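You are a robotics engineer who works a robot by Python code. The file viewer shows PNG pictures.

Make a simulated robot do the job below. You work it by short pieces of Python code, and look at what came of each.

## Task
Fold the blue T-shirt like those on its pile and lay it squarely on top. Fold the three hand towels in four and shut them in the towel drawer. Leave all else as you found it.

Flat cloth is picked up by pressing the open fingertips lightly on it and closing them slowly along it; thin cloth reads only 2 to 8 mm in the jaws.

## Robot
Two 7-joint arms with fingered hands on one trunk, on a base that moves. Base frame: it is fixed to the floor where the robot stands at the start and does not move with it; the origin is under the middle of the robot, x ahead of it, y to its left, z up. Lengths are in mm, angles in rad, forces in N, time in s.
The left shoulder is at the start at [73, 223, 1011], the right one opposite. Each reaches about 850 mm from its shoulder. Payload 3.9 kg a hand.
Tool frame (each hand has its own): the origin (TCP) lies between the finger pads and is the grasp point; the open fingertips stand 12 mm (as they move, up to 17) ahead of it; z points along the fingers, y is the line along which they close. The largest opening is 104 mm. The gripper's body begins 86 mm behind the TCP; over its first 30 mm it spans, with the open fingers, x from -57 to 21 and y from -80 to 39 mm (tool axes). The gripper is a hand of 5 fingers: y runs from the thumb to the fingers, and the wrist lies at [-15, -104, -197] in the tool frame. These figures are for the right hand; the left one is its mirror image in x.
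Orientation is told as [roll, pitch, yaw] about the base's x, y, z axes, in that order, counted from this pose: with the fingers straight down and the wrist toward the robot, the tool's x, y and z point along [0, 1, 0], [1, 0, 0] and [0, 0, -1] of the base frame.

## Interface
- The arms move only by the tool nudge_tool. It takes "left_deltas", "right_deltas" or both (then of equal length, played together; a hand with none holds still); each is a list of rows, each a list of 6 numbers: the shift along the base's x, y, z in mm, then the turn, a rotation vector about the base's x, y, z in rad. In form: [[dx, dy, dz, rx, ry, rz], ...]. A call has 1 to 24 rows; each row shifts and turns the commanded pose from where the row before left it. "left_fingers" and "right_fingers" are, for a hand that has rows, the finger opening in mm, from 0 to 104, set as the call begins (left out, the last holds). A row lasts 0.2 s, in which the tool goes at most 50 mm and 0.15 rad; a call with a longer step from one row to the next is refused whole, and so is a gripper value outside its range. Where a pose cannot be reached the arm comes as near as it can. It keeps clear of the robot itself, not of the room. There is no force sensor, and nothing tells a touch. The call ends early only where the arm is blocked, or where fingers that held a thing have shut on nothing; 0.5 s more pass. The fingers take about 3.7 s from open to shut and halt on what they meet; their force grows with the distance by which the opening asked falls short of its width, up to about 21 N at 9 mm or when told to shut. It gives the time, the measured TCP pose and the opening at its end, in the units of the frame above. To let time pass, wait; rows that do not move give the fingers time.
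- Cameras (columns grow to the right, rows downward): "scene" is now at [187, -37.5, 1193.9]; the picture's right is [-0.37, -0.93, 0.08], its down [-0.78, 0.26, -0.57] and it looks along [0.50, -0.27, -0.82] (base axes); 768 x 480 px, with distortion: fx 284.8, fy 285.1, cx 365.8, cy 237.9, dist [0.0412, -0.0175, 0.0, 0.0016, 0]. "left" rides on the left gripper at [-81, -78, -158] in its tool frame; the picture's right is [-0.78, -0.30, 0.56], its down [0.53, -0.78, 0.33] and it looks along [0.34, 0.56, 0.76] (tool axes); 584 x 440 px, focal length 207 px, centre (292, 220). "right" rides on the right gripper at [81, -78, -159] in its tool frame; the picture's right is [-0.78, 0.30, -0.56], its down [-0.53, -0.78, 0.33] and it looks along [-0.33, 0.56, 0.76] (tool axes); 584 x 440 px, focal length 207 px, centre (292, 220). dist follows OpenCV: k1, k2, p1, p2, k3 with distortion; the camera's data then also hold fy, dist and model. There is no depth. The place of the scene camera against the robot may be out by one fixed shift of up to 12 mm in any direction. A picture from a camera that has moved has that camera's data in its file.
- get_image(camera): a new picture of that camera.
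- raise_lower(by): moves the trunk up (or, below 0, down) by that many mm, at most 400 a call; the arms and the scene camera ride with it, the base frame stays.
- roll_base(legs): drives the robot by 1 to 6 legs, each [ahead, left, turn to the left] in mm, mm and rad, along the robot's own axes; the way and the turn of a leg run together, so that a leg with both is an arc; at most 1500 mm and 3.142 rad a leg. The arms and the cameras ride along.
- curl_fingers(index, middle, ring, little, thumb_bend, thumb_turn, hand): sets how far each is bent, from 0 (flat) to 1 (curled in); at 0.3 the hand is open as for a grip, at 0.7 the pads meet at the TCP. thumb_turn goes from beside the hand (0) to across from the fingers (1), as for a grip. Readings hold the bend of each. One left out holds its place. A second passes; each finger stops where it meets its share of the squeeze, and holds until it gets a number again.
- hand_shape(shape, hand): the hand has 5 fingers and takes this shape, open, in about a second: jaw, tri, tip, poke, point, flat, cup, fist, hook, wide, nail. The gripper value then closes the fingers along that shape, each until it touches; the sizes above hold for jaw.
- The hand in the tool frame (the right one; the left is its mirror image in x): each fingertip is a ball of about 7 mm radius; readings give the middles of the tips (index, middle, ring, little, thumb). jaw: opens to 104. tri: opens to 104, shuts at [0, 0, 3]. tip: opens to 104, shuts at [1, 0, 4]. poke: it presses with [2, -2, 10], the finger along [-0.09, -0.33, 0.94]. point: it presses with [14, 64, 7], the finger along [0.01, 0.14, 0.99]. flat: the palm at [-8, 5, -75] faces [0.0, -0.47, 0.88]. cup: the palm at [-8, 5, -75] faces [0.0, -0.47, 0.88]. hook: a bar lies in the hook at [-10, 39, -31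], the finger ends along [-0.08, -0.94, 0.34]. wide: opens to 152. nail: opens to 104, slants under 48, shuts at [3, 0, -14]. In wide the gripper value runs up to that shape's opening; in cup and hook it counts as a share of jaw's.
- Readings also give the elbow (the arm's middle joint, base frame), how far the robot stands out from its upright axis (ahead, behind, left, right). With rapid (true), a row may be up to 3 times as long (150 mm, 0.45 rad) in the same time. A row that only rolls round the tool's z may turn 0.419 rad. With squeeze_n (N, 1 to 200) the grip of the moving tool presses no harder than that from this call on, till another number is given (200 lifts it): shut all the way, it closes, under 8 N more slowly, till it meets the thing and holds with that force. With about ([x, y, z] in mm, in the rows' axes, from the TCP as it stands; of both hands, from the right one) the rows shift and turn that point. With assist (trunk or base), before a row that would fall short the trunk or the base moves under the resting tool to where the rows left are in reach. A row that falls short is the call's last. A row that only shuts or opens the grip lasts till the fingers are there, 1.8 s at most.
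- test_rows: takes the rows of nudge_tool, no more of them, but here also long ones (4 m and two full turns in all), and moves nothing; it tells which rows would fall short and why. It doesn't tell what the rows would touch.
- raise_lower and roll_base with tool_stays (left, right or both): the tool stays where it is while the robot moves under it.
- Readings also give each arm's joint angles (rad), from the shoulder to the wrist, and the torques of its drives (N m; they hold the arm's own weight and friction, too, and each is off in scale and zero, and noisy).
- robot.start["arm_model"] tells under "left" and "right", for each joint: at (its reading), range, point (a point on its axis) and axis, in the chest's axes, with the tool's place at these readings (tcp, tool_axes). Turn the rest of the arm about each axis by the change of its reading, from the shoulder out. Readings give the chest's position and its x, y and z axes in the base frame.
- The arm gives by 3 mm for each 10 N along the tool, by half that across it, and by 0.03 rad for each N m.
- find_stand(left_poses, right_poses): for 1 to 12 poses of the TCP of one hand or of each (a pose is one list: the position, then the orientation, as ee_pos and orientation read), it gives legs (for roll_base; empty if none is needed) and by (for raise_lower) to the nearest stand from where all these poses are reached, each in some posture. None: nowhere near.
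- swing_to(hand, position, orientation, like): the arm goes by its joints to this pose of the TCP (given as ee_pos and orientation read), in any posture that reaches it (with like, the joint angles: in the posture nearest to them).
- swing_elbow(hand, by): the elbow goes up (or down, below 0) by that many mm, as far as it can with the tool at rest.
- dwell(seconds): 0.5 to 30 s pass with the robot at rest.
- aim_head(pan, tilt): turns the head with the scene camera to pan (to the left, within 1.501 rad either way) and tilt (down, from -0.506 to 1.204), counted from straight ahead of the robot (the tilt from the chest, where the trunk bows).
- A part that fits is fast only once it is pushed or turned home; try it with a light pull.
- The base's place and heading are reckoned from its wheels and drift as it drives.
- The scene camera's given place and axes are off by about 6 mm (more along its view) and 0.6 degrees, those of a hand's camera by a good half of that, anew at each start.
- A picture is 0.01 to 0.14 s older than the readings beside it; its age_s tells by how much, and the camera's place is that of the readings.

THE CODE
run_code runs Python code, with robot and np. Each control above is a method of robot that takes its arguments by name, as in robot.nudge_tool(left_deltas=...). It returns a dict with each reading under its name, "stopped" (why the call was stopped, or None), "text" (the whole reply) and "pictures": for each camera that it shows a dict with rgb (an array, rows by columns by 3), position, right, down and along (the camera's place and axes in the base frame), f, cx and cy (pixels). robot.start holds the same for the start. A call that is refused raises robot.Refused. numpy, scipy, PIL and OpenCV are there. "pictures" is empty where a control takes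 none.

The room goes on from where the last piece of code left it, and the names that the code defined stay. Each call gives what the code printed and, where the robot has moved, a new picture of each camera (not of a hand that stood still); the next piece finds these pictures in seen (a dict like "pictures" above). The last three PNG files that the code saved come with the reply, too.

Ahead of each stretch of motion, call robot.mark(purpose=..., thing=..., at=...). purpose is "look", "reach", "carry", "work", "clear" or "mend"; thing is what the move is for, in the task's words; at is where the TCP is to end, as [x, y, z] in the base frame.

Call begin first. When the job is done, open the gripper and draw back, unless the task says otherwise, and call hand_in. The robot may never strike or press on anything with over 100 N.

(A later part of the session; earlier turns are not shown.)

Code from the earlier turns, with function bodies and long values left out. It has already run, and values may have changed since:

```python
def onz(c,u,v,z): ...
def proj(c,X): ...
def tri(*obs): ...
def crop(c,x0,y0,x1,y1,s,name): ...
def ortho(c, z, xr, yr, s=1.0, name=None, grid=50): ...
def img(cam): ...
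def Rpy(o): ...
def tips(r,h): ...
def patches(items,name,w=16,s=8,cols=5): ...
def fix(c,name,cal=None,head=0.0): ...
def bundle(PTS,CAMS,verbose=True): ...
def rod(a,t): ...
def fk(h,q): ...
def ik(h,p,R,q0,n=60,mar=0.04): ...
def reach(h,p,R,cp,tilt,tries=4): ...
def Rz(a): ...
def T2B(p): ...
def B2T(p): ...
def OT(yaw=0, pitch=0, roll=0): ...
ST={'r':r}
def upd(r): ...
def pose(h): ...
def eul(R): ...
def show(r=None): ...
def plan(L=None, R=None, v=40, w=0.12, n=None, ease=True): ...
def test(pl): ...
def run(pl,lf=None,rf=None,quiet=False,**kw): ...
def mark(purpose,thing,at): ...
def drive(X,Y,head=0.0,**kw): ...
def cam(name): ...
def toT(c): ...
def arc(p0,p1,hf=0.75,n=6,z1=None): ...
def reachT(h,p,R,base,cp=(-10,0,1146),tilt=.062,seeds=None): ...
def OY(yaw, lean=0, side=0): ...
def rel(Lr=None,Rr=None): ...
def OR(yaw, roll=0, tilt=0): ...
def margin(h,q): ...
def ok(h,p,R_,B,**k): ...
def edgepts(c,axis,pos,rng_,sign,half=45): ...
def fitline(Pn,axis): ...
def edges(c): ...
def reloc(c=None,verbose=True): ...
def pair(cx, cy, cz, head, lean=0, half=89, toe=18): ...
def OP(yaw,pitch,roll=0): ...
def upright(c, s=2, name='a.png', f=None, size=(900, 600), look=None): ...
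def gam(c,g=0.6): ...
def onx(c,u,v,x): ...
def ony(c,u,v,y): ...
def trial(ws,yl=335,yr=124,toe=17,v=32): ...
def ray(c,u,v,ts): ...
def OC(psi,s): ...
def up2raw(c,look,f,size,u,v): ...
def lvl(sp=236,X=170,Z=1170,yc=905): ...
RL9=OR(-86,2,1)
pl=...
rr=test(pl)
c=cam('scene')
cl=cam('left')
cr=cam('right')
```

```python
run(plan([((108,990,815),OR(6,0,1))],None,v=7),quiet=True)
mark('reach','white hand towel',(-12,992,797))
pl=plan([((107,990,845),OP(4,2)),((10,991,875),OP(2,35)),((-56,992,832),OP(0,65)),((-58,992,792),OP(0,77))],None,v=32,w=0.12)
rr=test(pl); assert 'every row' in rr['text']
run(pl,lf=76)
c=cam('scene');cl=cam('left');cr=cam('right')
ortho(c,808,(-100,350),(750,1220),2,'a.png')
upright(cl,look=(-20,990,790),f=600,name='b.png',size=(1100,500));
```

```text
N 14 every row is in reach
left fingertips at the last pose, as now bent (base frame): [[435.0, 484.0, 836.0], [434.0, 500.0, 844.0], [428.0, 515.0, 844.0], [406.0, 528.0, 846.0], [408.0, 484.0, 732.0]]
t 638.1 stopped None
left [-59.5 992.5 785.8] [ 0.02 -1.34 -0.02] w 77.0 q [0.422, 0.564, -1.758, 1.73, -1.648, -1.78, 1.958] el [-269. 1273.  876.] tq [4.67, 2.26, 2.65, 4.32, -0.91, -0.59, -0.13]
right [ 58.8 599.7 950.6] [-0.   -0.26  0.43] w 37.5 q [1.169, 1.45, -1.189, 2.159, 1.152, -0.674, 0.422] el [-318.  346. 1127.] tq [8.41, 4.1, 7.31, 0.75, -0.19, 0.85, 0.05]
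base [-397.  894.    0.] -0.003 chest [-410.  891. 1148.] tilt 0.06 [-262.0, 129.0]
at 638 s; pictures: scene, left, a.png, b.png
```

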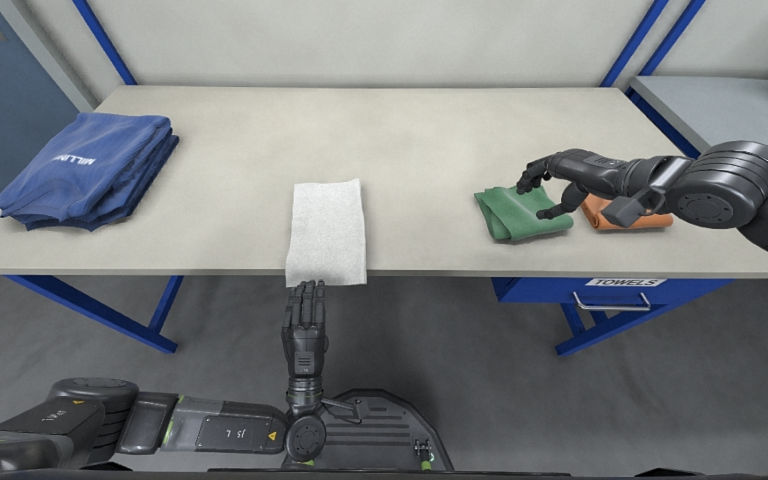

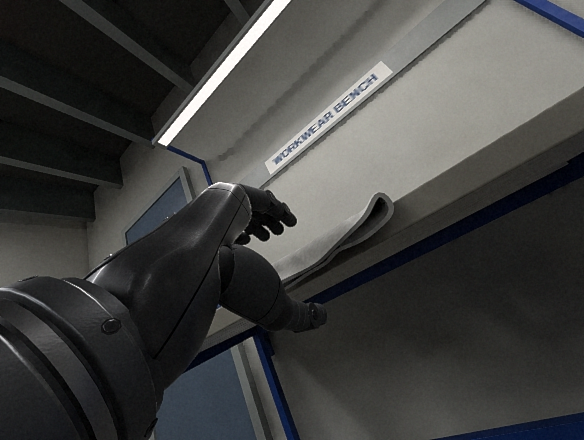

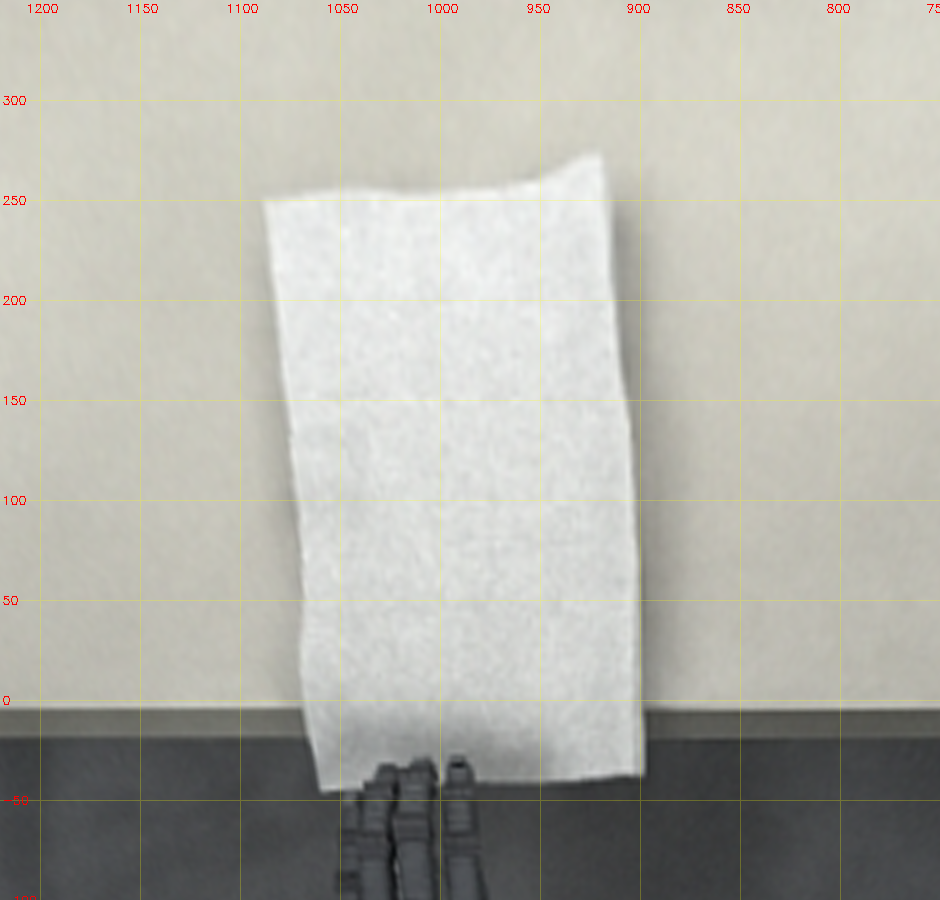

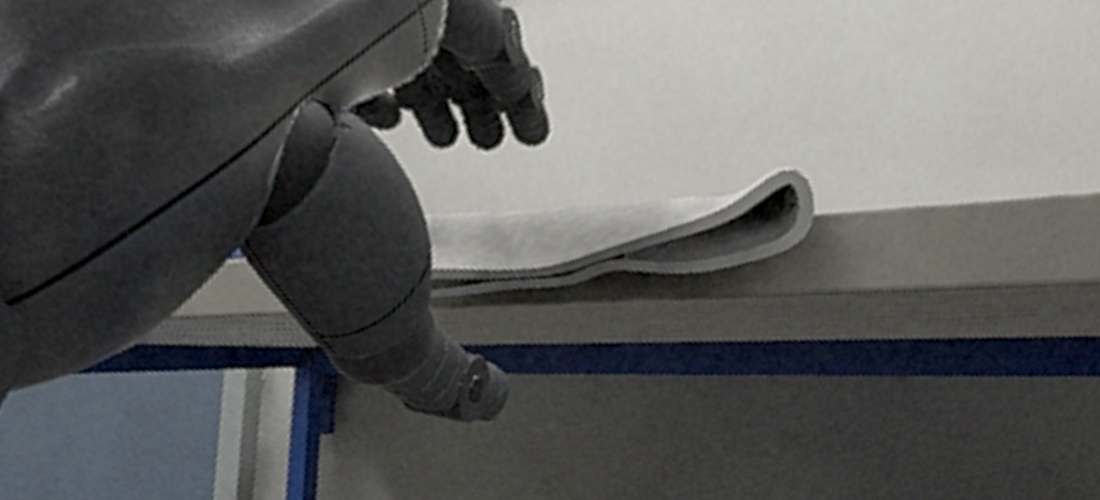

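```python
run(plan([((-30,992,787),OP(0,77)),((0,992,789),OP(0,77))],None,v=14),quiet=True)
run(rel([[-1,0,0.3]]*7+[[-2,0,1.3]]*3+[[0,0,0.5]]*4,None),lf=0,quiet=True)
mark('work','white hand towel',(205,1008,856))
pl=plan([((-11,992,805),OP(0,76)),((-8,992,820),OP(0,73)),((-2,992,838),OP(0,69))],None,v=20,w=0.12)
run(pl)
c=cam('scene');cl=cam('left');cr=cam('right')
upright(cl,look=(0,990,820),f=600,name='b.png',size=(1100,500))
ortho(c,808,(-100,350),(750,1220),2,'a.png');
```

```text
t 644.3 stopped None
left [  0.7 991.6 837.9] [ 0.01 -1.21 -0.01] w 0.0 q [0.499, 0.651, -1.593, 1.977, -1.428, -1.555, 1.813] el [-252. 1297.  898.] tq [5.08, 3.65, 3.58, 4.78, -1.01, -0.44, -0.23]
right [ 58.9 599.8 950.7] [-0.   -0.26  0.43] w 37.5 q [1.171, 1.452, -1.187, 2.161, 1.155, -0.677, 0.422] el [-318.  346. 1127.] tq [8.62, 4.67, 7.09, 0.95, -0.2, 0.89, 0.03]
base [-397.  894.    0.] -0.003 chest [-409.  891. 1147.] tilt 0.061 [-262.0, 129.0]
at 645 s; pictures: scene, left, b.png, a.png
```

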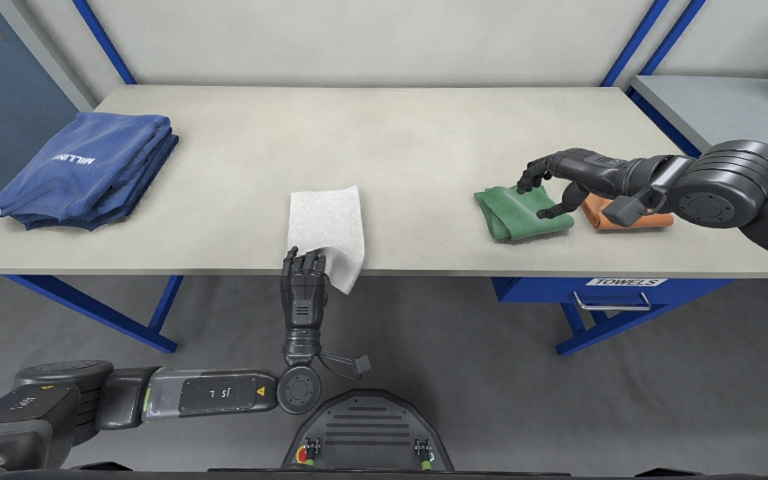

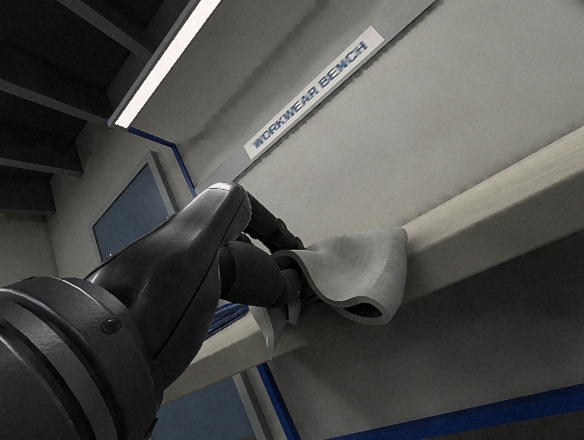

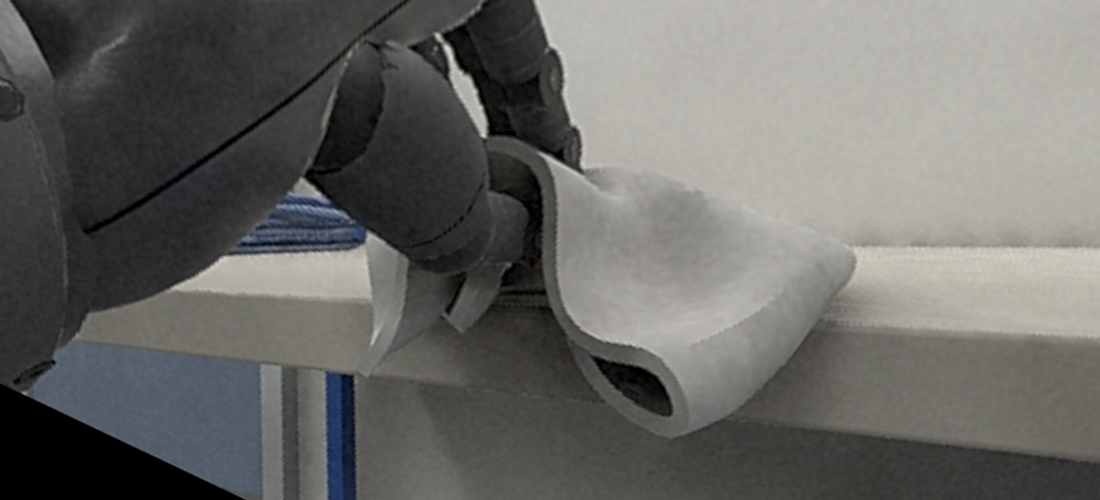

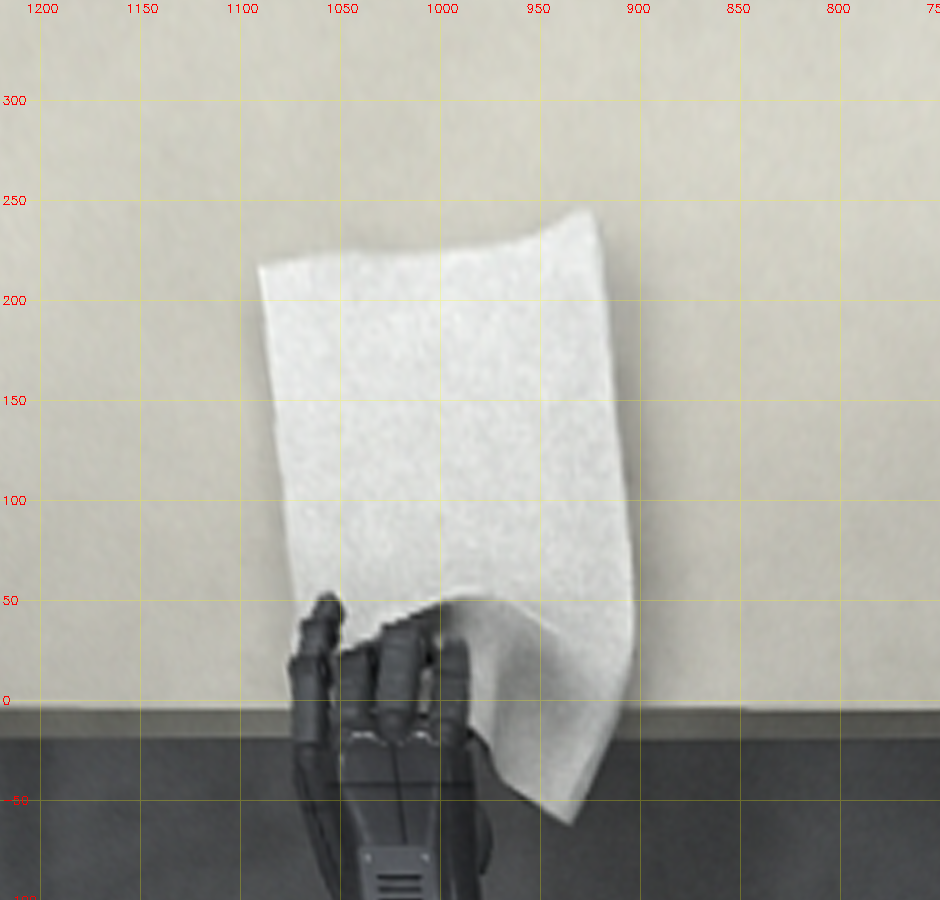

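```python
crop(gam(cl,0.55),230,210,420,370,5.5,'a.png')
upright(gam(cr,0.8),look=(20,960,820),f=1300,name='c.png',size=(1100,600));
print([B2T(t).round() for t in tips(ST['r'],'left')])
```

```text
[array([  5., 986., 840.]), array([   6., 1001.,  840.]), array([   1., 1018.,  839.]), array([   2., 1035.,  875.]), array([ -1., 991., 825.])]
at 645 s; pictures: a.png, c.png
```

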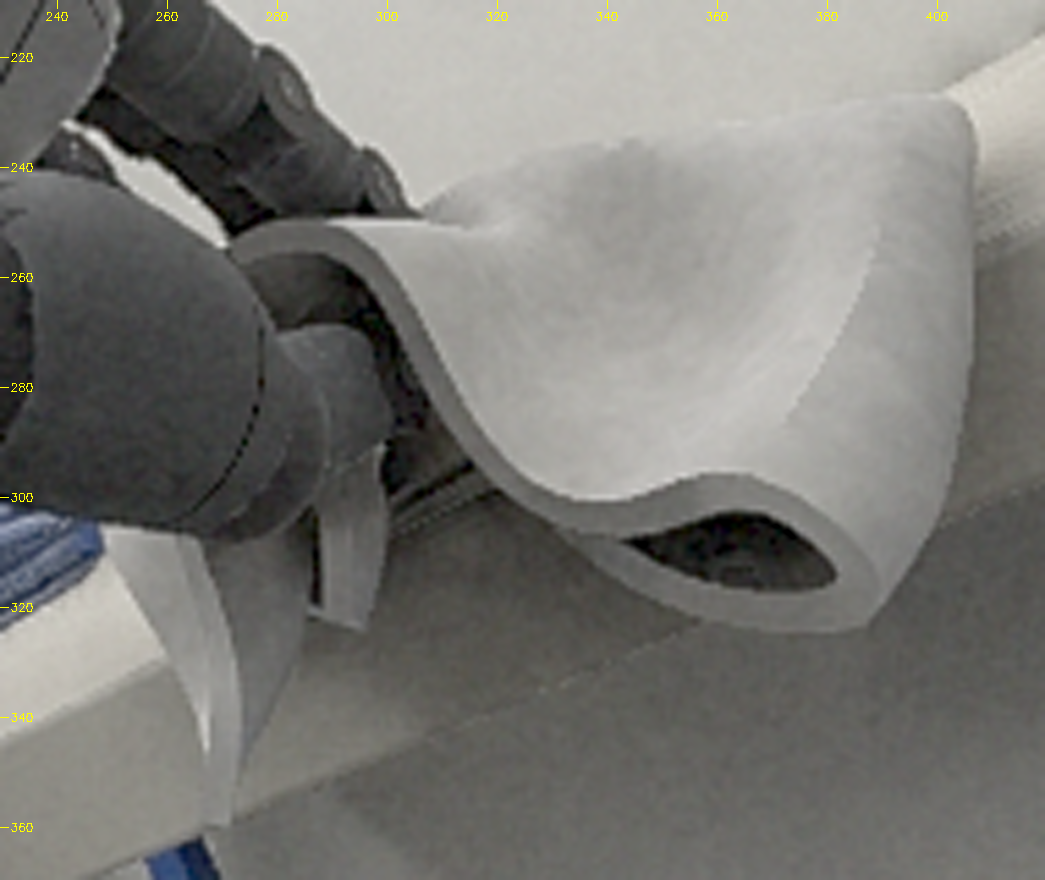

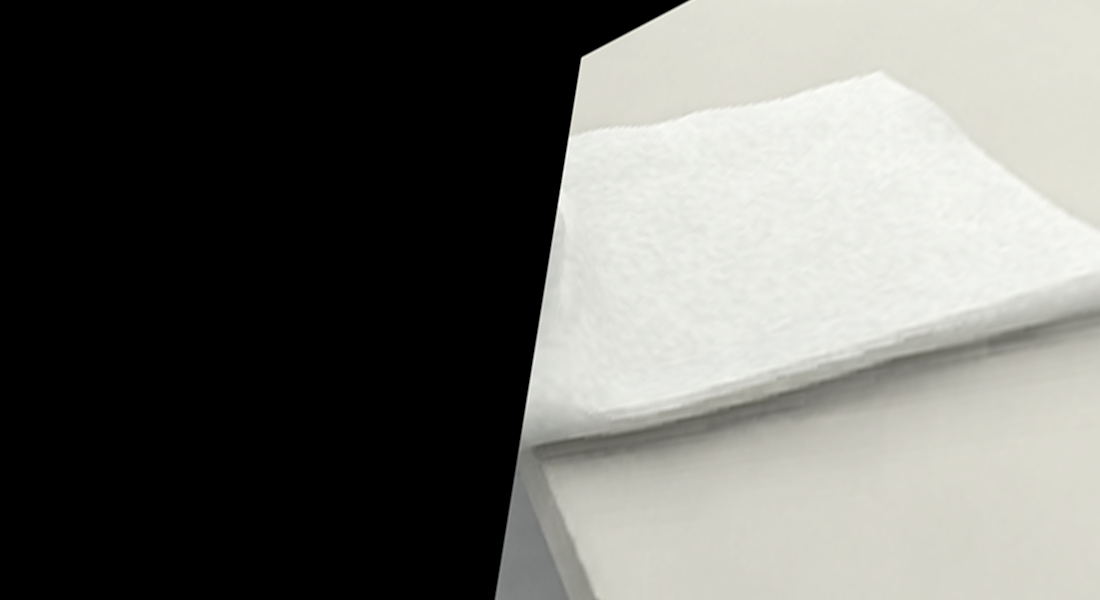

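```python
mark('work','white hand towel',(178,1010,856))
ws=[((18,868),56),((50,897),36),((90,906),8),((134,892),-16),((166,860),-30)]
pl=plan([((x,992+0.095*x,z),OP(min(6,2*i+2),p)) for i,((x,z),p) in enumerate(ws)],None,v=22,w=0.11)
rr=test(pl); assert 'every row' in rr['text']
run(pl)
c=cam('scene');cl=cam('left');cr=cam('right')
ortho(c,812,(0,350),(830,1150),2.5,'a.png')
upright(cl,look=(170,1005,820),f=700,name='b.png',size=(1000,700))
upright(gam(cr,1.3),look=(150,990,830),f=1100,name='c.png',size=(1100,600));
```

```text
N 19 every row is in reach
left fingertips at the last pose, as now bent (base frame): [[641.0, 531.0, 855.0], [638.0, 546.0, 855.0], [632.0, 562.0, 860.0], [663.0, 587.0, 853.0], [628.0, 533.0, 863.0]]
t 649.7 stopped None
left [ 165.9 1008.4  860. ] [0.   0.52 0.11] w 0.0 q [1.15, 0.251, -0.82, 1.154, 0.778, -1.775, 0.696] el [ -77. 1181. 1008.] tq [12.81, 0.64, 5.29, 3.1, 0.0, -0.08, -0.21]
right [ 60.  599.8 950.1] [-0.   -0.26  0.43] w 37.5 q [1.171, 1.452, -1.185, 2.162, 1.154, -0.677, 0.424] el [-318.  346. 1126.] tq [8.36, 3.63, 7.26, 0.79, -0.17, 0.88, 0.01]
base [-397.  894.    0.] -0.003 chest [-408.  891. 1147.] tilt 0.063 [-262.0, 129.0]
at 650 s; pictures: scene, left, a.png, b.png, c.png
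```

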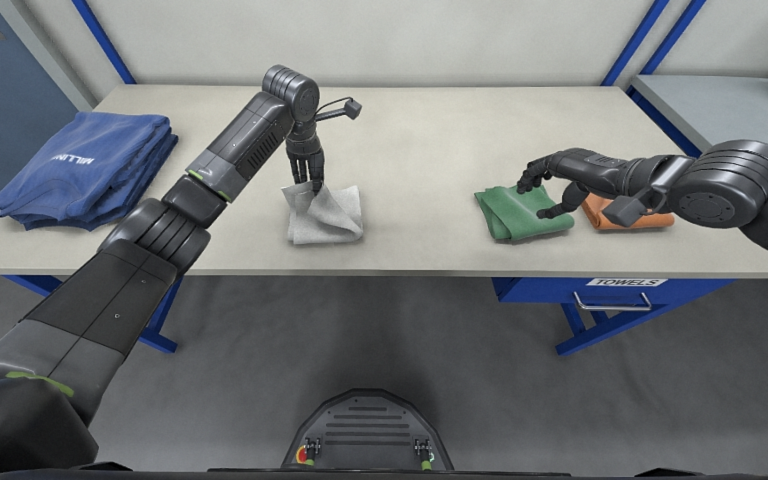

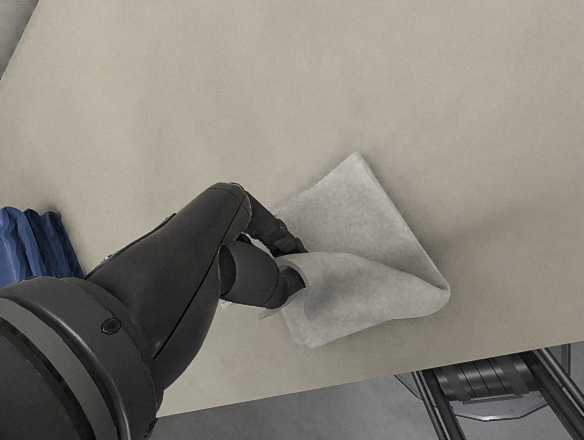

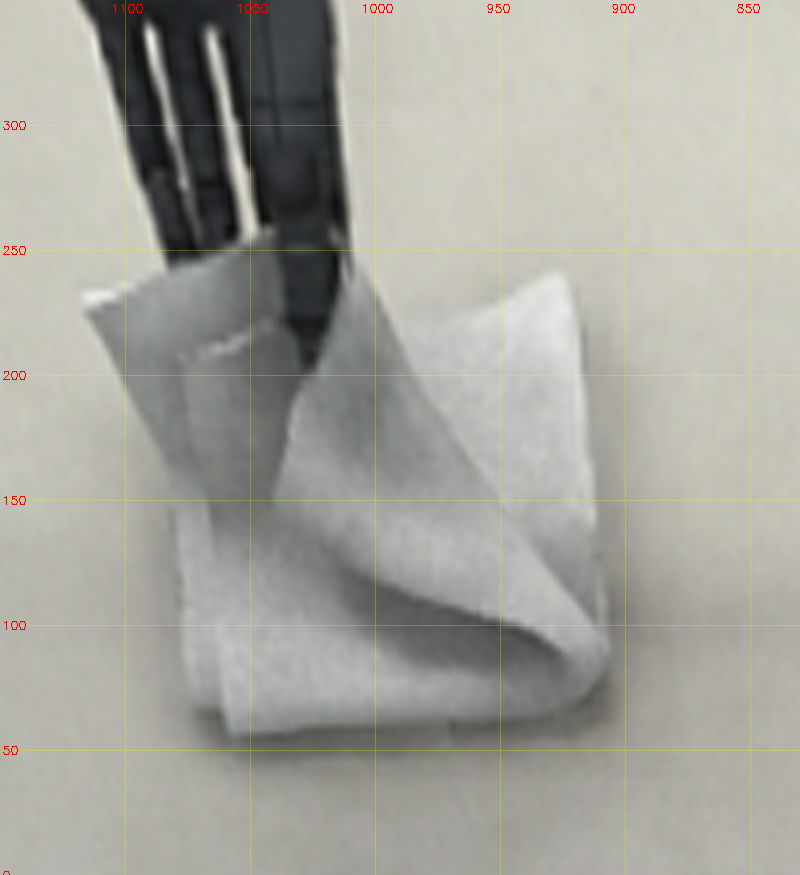

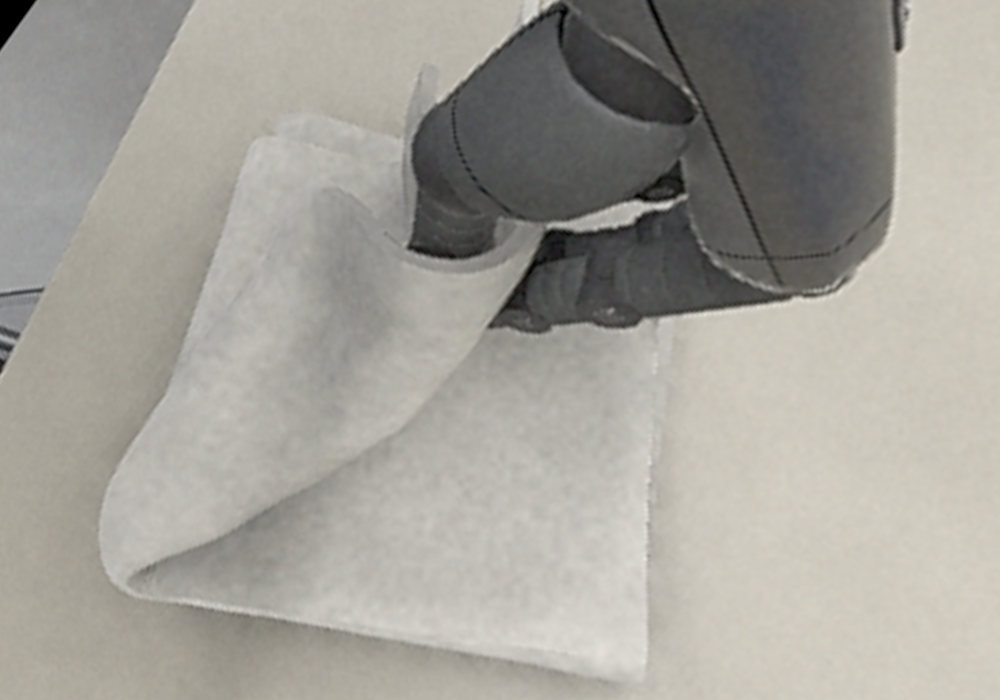

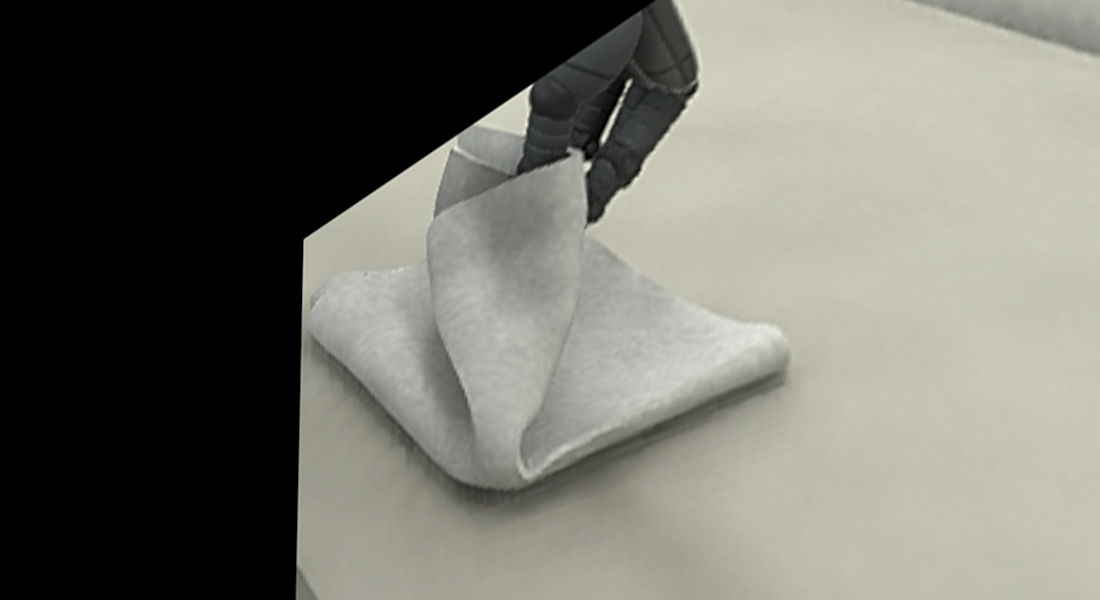

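```python
crop(gam(c,1.2),270,165,380,255,9,'a.png')
crop(cl,250,230,470,360,4.5,'b.png')
crop(gam(cr,1.3),0,20,150,160,6,'c.png')
print([B2T(t).round() for t in tips(ST['r'],'left')], cl['position'])
```

```text
[array([ 166., 1004.,  856.]), array([ 166., 1018.,  854.]), array([ 164., 1035.,  860.]), array([ 182., 1053.,  862.]), array([ 153., 1008.,  863.])] [ 188.807  931.181 1031.606]
at 650 s; pictures: a.png, b.png, c.png
```

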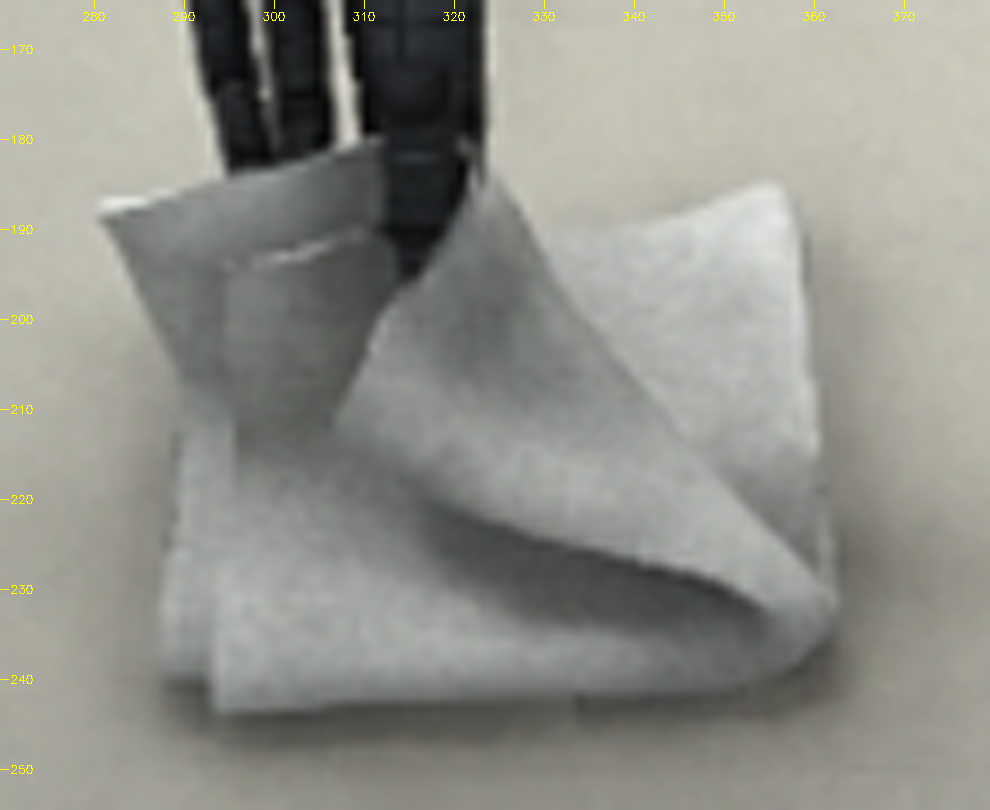

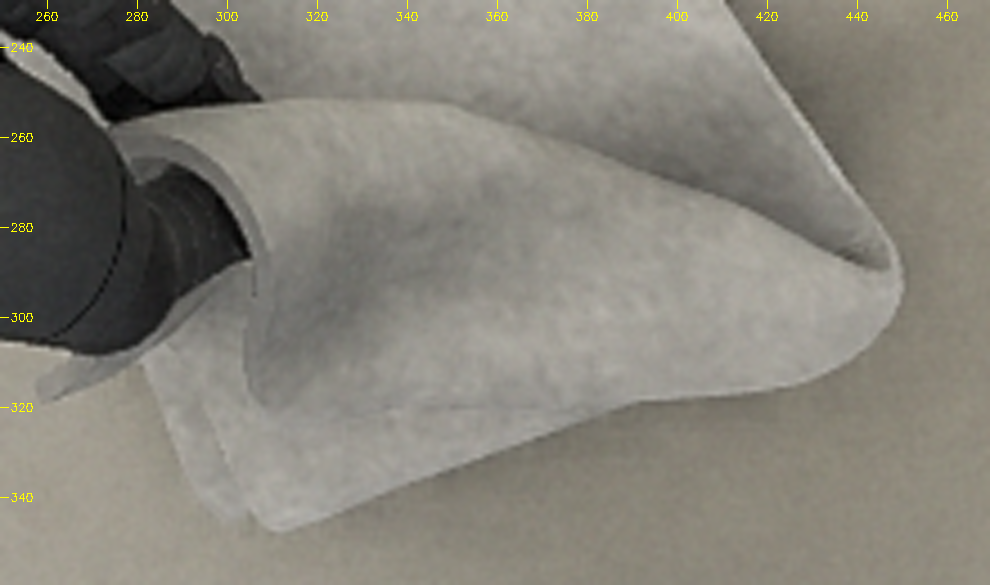

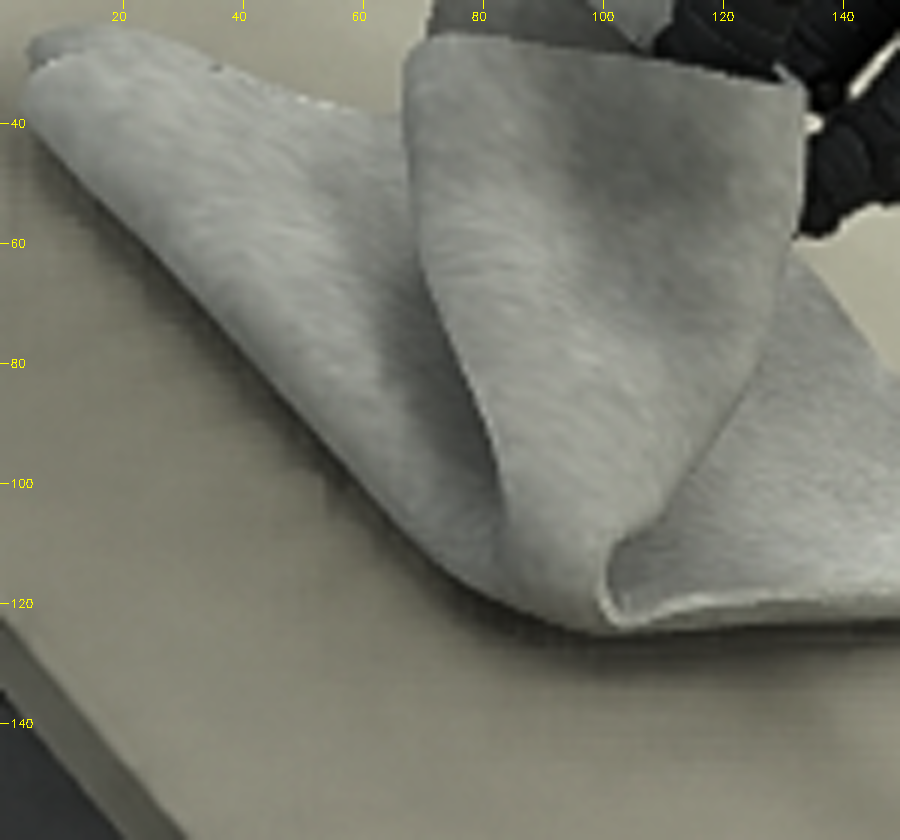

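```python
print('tip',tri((c,307,210),(cl,308,320),(cr,68,29)))
print('top of wrap',tri((c,322,181),(cl,290,257),(cr,132,33)))
print('corner',tri((c,362,231),(cl,450,292),(cr,100,122)))
print('outer L',tri((c,295,194),(cl,259,317)))
print('near-left',tri((c,294,242),(cl,311,346),(cr,4,36)))
print('far right',tri((c,356,185.5),(cl,359,153)))
for u,v in((360,320),(385,320)): print(onz(cl,u,v,850),onz(cl,u,v,840))
print(onz(c,330,225,850),onz(c,330,225,840),onz(c,345,227.5,840))
print(onz(c,281,188,880),onz(c,281,188,870))
```

```text
tip (array([ 111.4, 1027.3,  859.7]), [0.9, 1.2, 1.6])
top of wrap (array([171.7, 998.5, 892.2]), [3.0, 2.7, 3.2])
corner (array([ 83. , 907. , 820.2]), [2.3, 2.7, 3.0])
outer L (array([ 137.9, 1053.3,  883.6]), [1.0, 1.0])
near-left (array([  61.4, 1060.6,  811.8]), [2.9, 3.3, 0.9])
far right (array([228. , 922.3, 822.6]), [1.9, 1.9])
[ 94.396 985.085 850.   ] [ 89.197 988.053 840.   ]
[ 88.641 965.469 850.   ] [ 83.125 967.357 840.   ]
[ 79.049 975.694 850.   ] [ 86.924 977.291 840.   ] [ 80.236 944.177 840.   ]
[ 158.578 1087.087  880.   ] [ 168.746 1091.266  870.   ]
at 650 s; pictures: none, as the robot has not moved
```

```python
RP=OP(8,60)
pl=plan(None,[((25,800,910),OP(20,40)),((38,960,860),OP(10,57)),((52,998,842),RP)],v=32,w=0.12)
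rr=test(pl); assert 'every row' in rr['text']
mark('mend','white hand towel',(52,998,842))
upd(robot.hand_shape(shape='poke',hand='right'))
run(pl)
c=cam('scene');cl=cam('left');cr=cam('right')
print([B2T(t).round() for t in tips(ST['r'],'right')], cr['position'])
upright(gam(cr,1.0),look=(100,1000,840),f=800,name='c.png',size=(1100,700))
upright(cl,look=(100,1005,830),f=700,name='b.png',size=(1000,700));
```

```text
N 16 every row is in reach
right fingertips at the last pose, as now bent (base frame): [[542.0, 519.0, 862.0], [547.0, 504.0, 862.0], [549.0, 486.0, 864.0], [544.0, 469.0, 872.0], [518.0, 506.0, 817.0]]
t 655.7 stopped None
left [ 165.9 1009.8  859.6] [0.   0.53 0.1 ] w 0.0 q [1.148, 0.25, -0.82, 1.152, 0.778, -1.775, 0.695] el [ -77. 1181. 1009.] tq [12.87, 0.33, 5.0, 3.74, -0.04, -0.03, -0.14]
right [ 52.7 997.7 841.3] [-0.   -1.04  0.14] w 0.0 q [0.578, 0.115, -1.477, 1.66, -1.166, -1.326, 1.578] el [-207.  651.  862.] tq [10.05, -4.78, 4.13, 5.49, -1.11, 0.13, 0.03]
base [-397.  894.    0.] -0.003 chest [-408.  893. 1147.] tilt 0.063 [-262.0, 129.0]
[array([  55., 1000.,  840.]), array([ 12., 983., 861.]), array([  5., 965., 861.]), array([  1., 952., 864.]), array([  15., 1000.,  859.])] [-130.798 1056.747  854.936]
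at 656 s; pictures: scene, right, c.png, b.png
```

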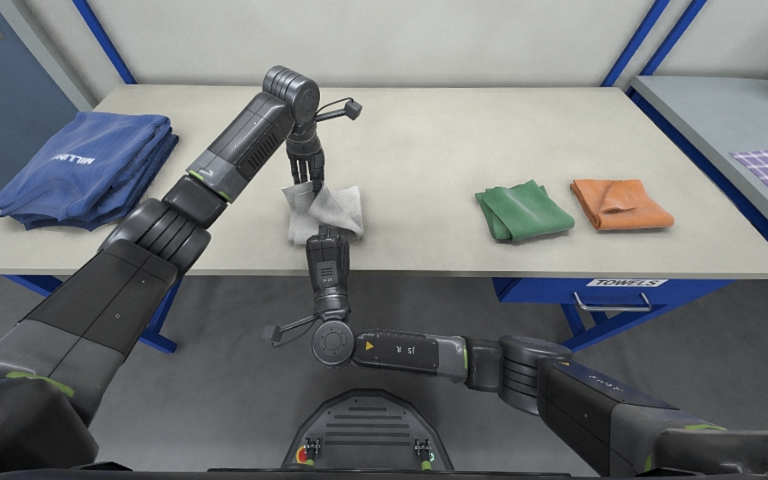

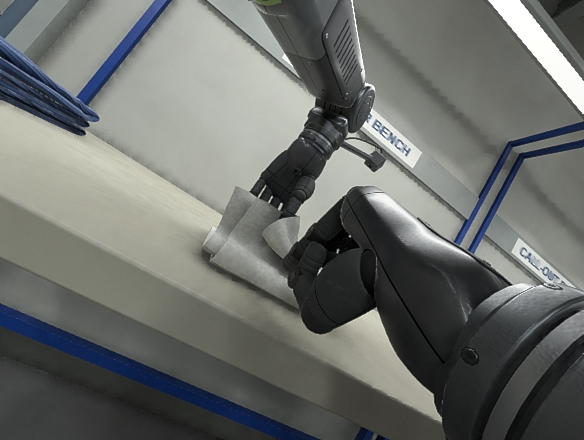

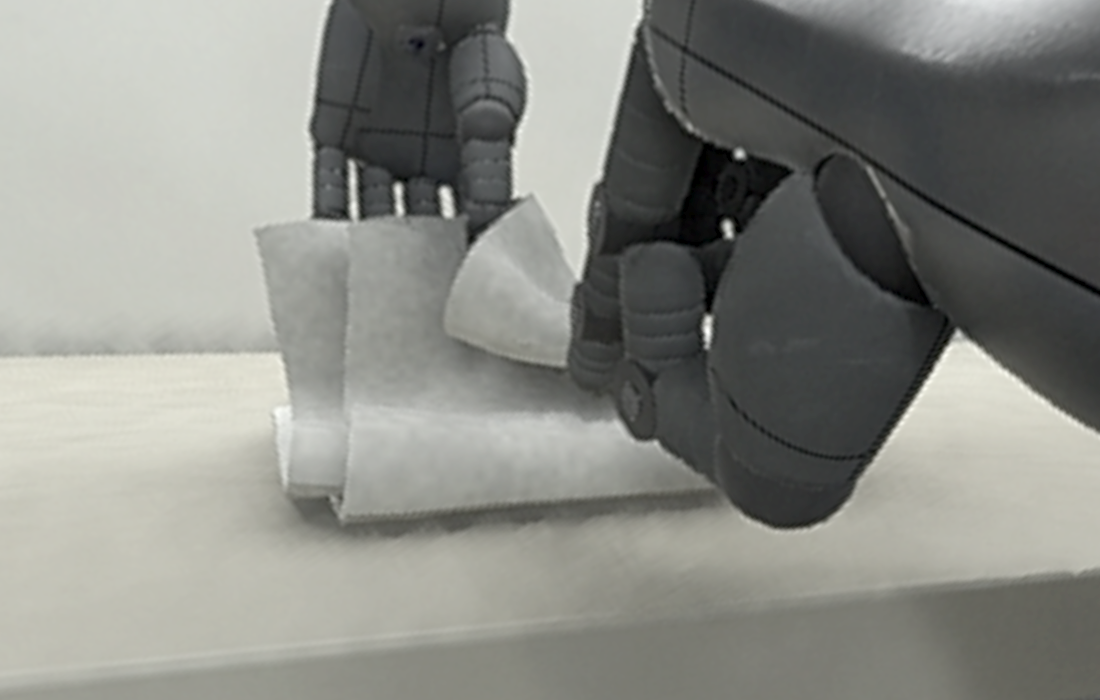

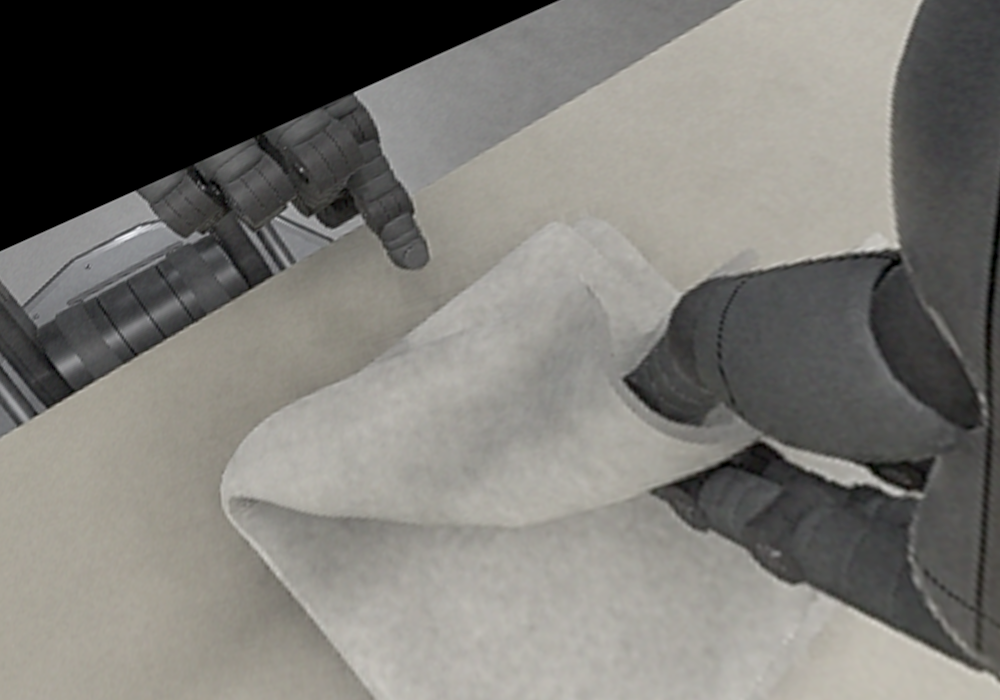

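```python
mark('mend','white hand towel',(208,930,852))
pl=plan(None,[((78,1005,837),RP),((106,1008,837),RP),((118,1001,852),RP),((125,984,871),OP(8,58)),((146,961,877),OP(8,54))],v=13,w=0.1)
rr=test(pl); assert 'every row' in rr['text']
run(pl)
c=cam('scene');cl=cam('left');cr=cam('right')
upright(gam(cr,1.0),look=(150,980,860),f=800,name='c.png',size=(1100,700))
upright(cl,look=(130,985,830),f=700,name='b.png',size=(1000,700));
```

```text
N 12 every row is in reach
right fingertips at the last pose, as now bent (base frame): [[628.0, 490.0, 876.0], [590.0, 467.0, 902.0], [586.0, 449.0, 903.0], [584.0, 435.0, 906.0], [590.0, 484.0, 899.0]]
t 658.6 stopped None
left [ 166.1 1009.3  859.6] [0.   0.52 0.1 ] w 0.0 q [1.15, 0.25, -0.82, 1.154, 0.778, -1.777, 0.698] el [ -77. 1181. 1008.] tq [13.17, 1.47, 5.01, 3.73, -0.01, -0.04, -0.17]
right [145.7 960.9 877.8] [ 0.01 -0.94  0.13] w 0.0 q [0.74, 0.188, -1.309, 1.676, -0.845, -1.175, 1.475] el [-162.  626.  895.] tq [13.08, -3.32, 5.22, 5.75, -1.07, 0.12, 0.06]
base [-397.  894.    0.] -0.003 chest [-407.  893. 1147.] tilt 0.063 [-262.0, 129.0]
at 659 s; pictures: scene, right, c.png, b.png
```

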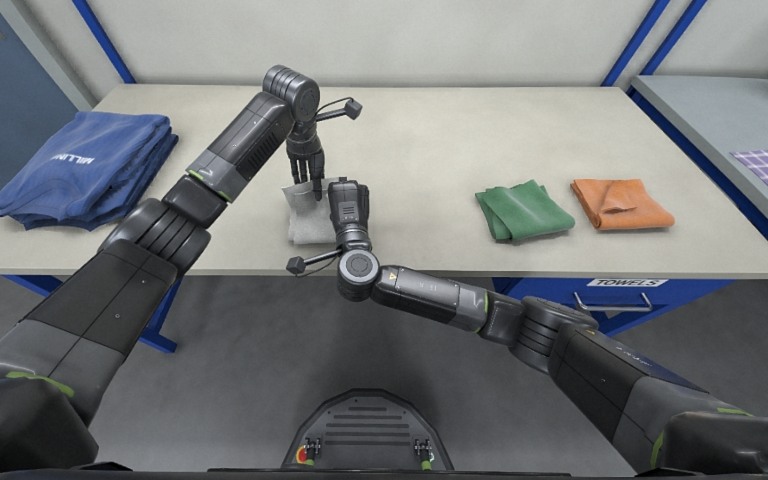

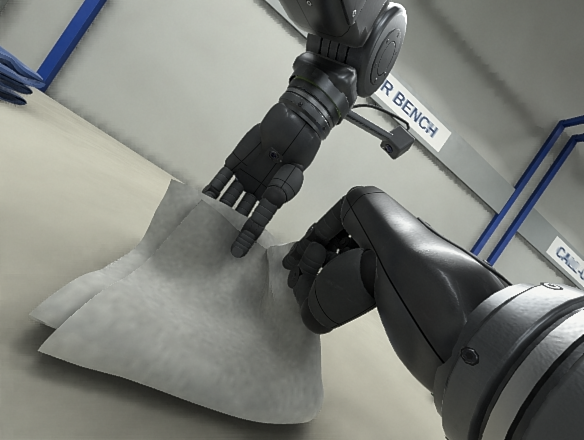

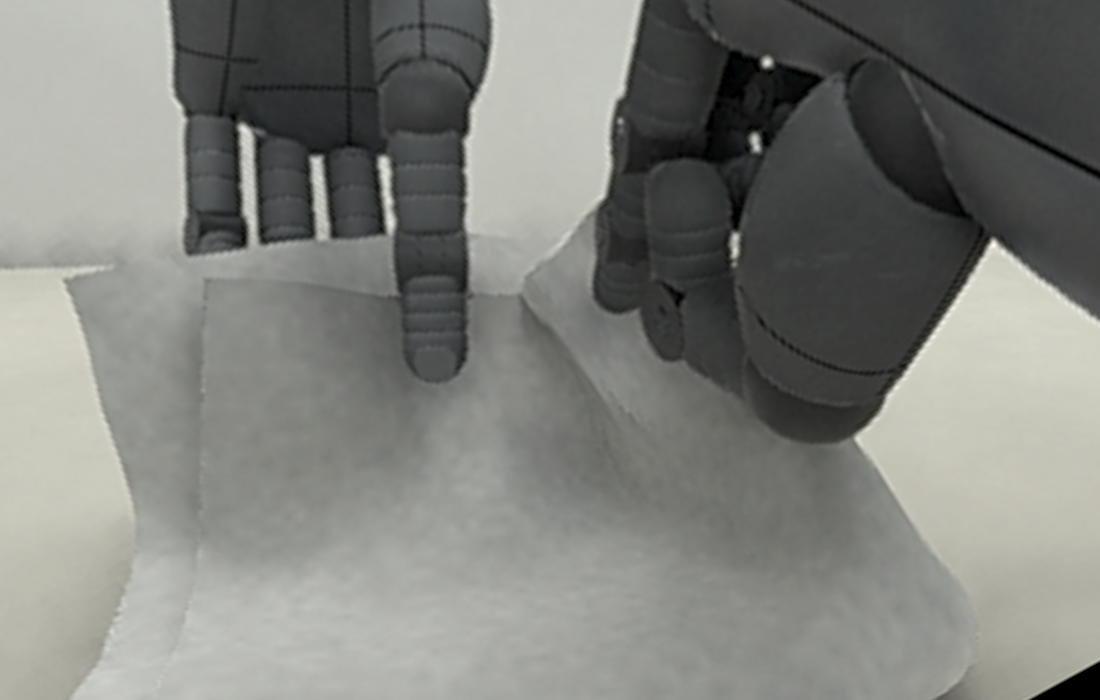

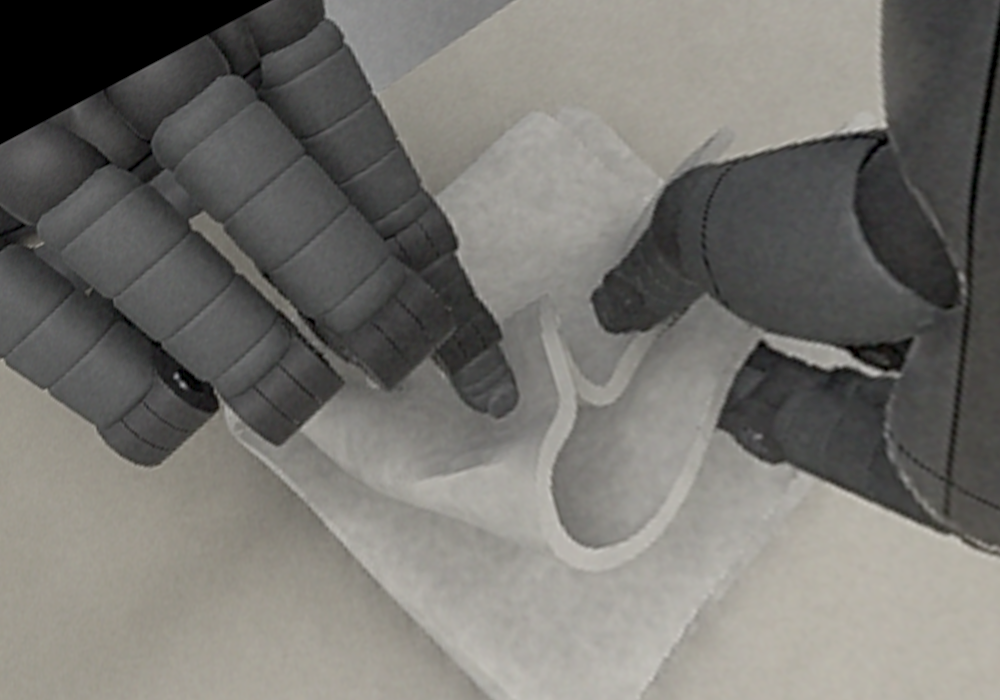

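```python
mark('mend','white hand towel',(178,1010,853))
pl=plan([((168,1009.5,859),OP(6,-30)),((173,1010,856),OP(6,-32)),((178,1010,853),OP(6,-34))],[((132,945,892),OP(10,52)),((85,905,915),OP(20,45)),((50,860,925),OP(28,38))],v=20,w=0.1)
rr=test(pl); assert 'every row' in rr['text']
run(pl)
c=cam('scene');cl=cam('left');cr=cam('right')
crop(gam(c,1.2),270,165,380,255,9,'a.png')
upright(gam(cr,1.2),look=(150,990,850),f=1000,name='c.png',size=(1100,700))
upright(cl,look=(150,985,830),f=700,name='b.png',size=(1000,700));
```

```text
N 9 every row is in reach
left fingertips at the last pose, as now bent (base frame): [[651.0, 533.0, 849.0], [649.0, 548.0, 848.0], [644.0, 565.0, 853.0], [656.0, 583.0, 858.0], [638.0, 535.0, 857.0]]
right fingertips at the last pose, as now bent (base frame): [[547.0, 376.0, 922.0], [526.0, 347.0, 959.0], [529.0, 329.0, 963.0], [533.0, 316.0, 967.0], [520.0, 362.0, 955.0]]
t 661.5 stopped None
left [ 178.5 1008.9  853.3] [-0.    0.59  0.11] w 0.0 q [1.225, 0.211, -0.89, 0.958, 0.864, -1.726, 0.642] el [ -66. 1167. 1029.] tq [13.41, 0.71, 4.72, 3.67, 0.0, -0.15, -0.13]
right [ 50.  861.6 924.1] [-0.01 -0.66  0.49] w 0.0 q [0.857, 0.745, -1.257, 2.316, -0.147, -1.025, 1.176] el [-186.  460.  973.] tq [11.39, 1.2, 5.56, 3.7, -0.76, 0.33, -0.03]
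base [-397.  894.    0.] -0.003 chest [-407.  892. 1147.] tilt 0.063 [-262.0, 129.0]
at 662 s; pictures: scene, right, left, a.png, c.png, b.png
```

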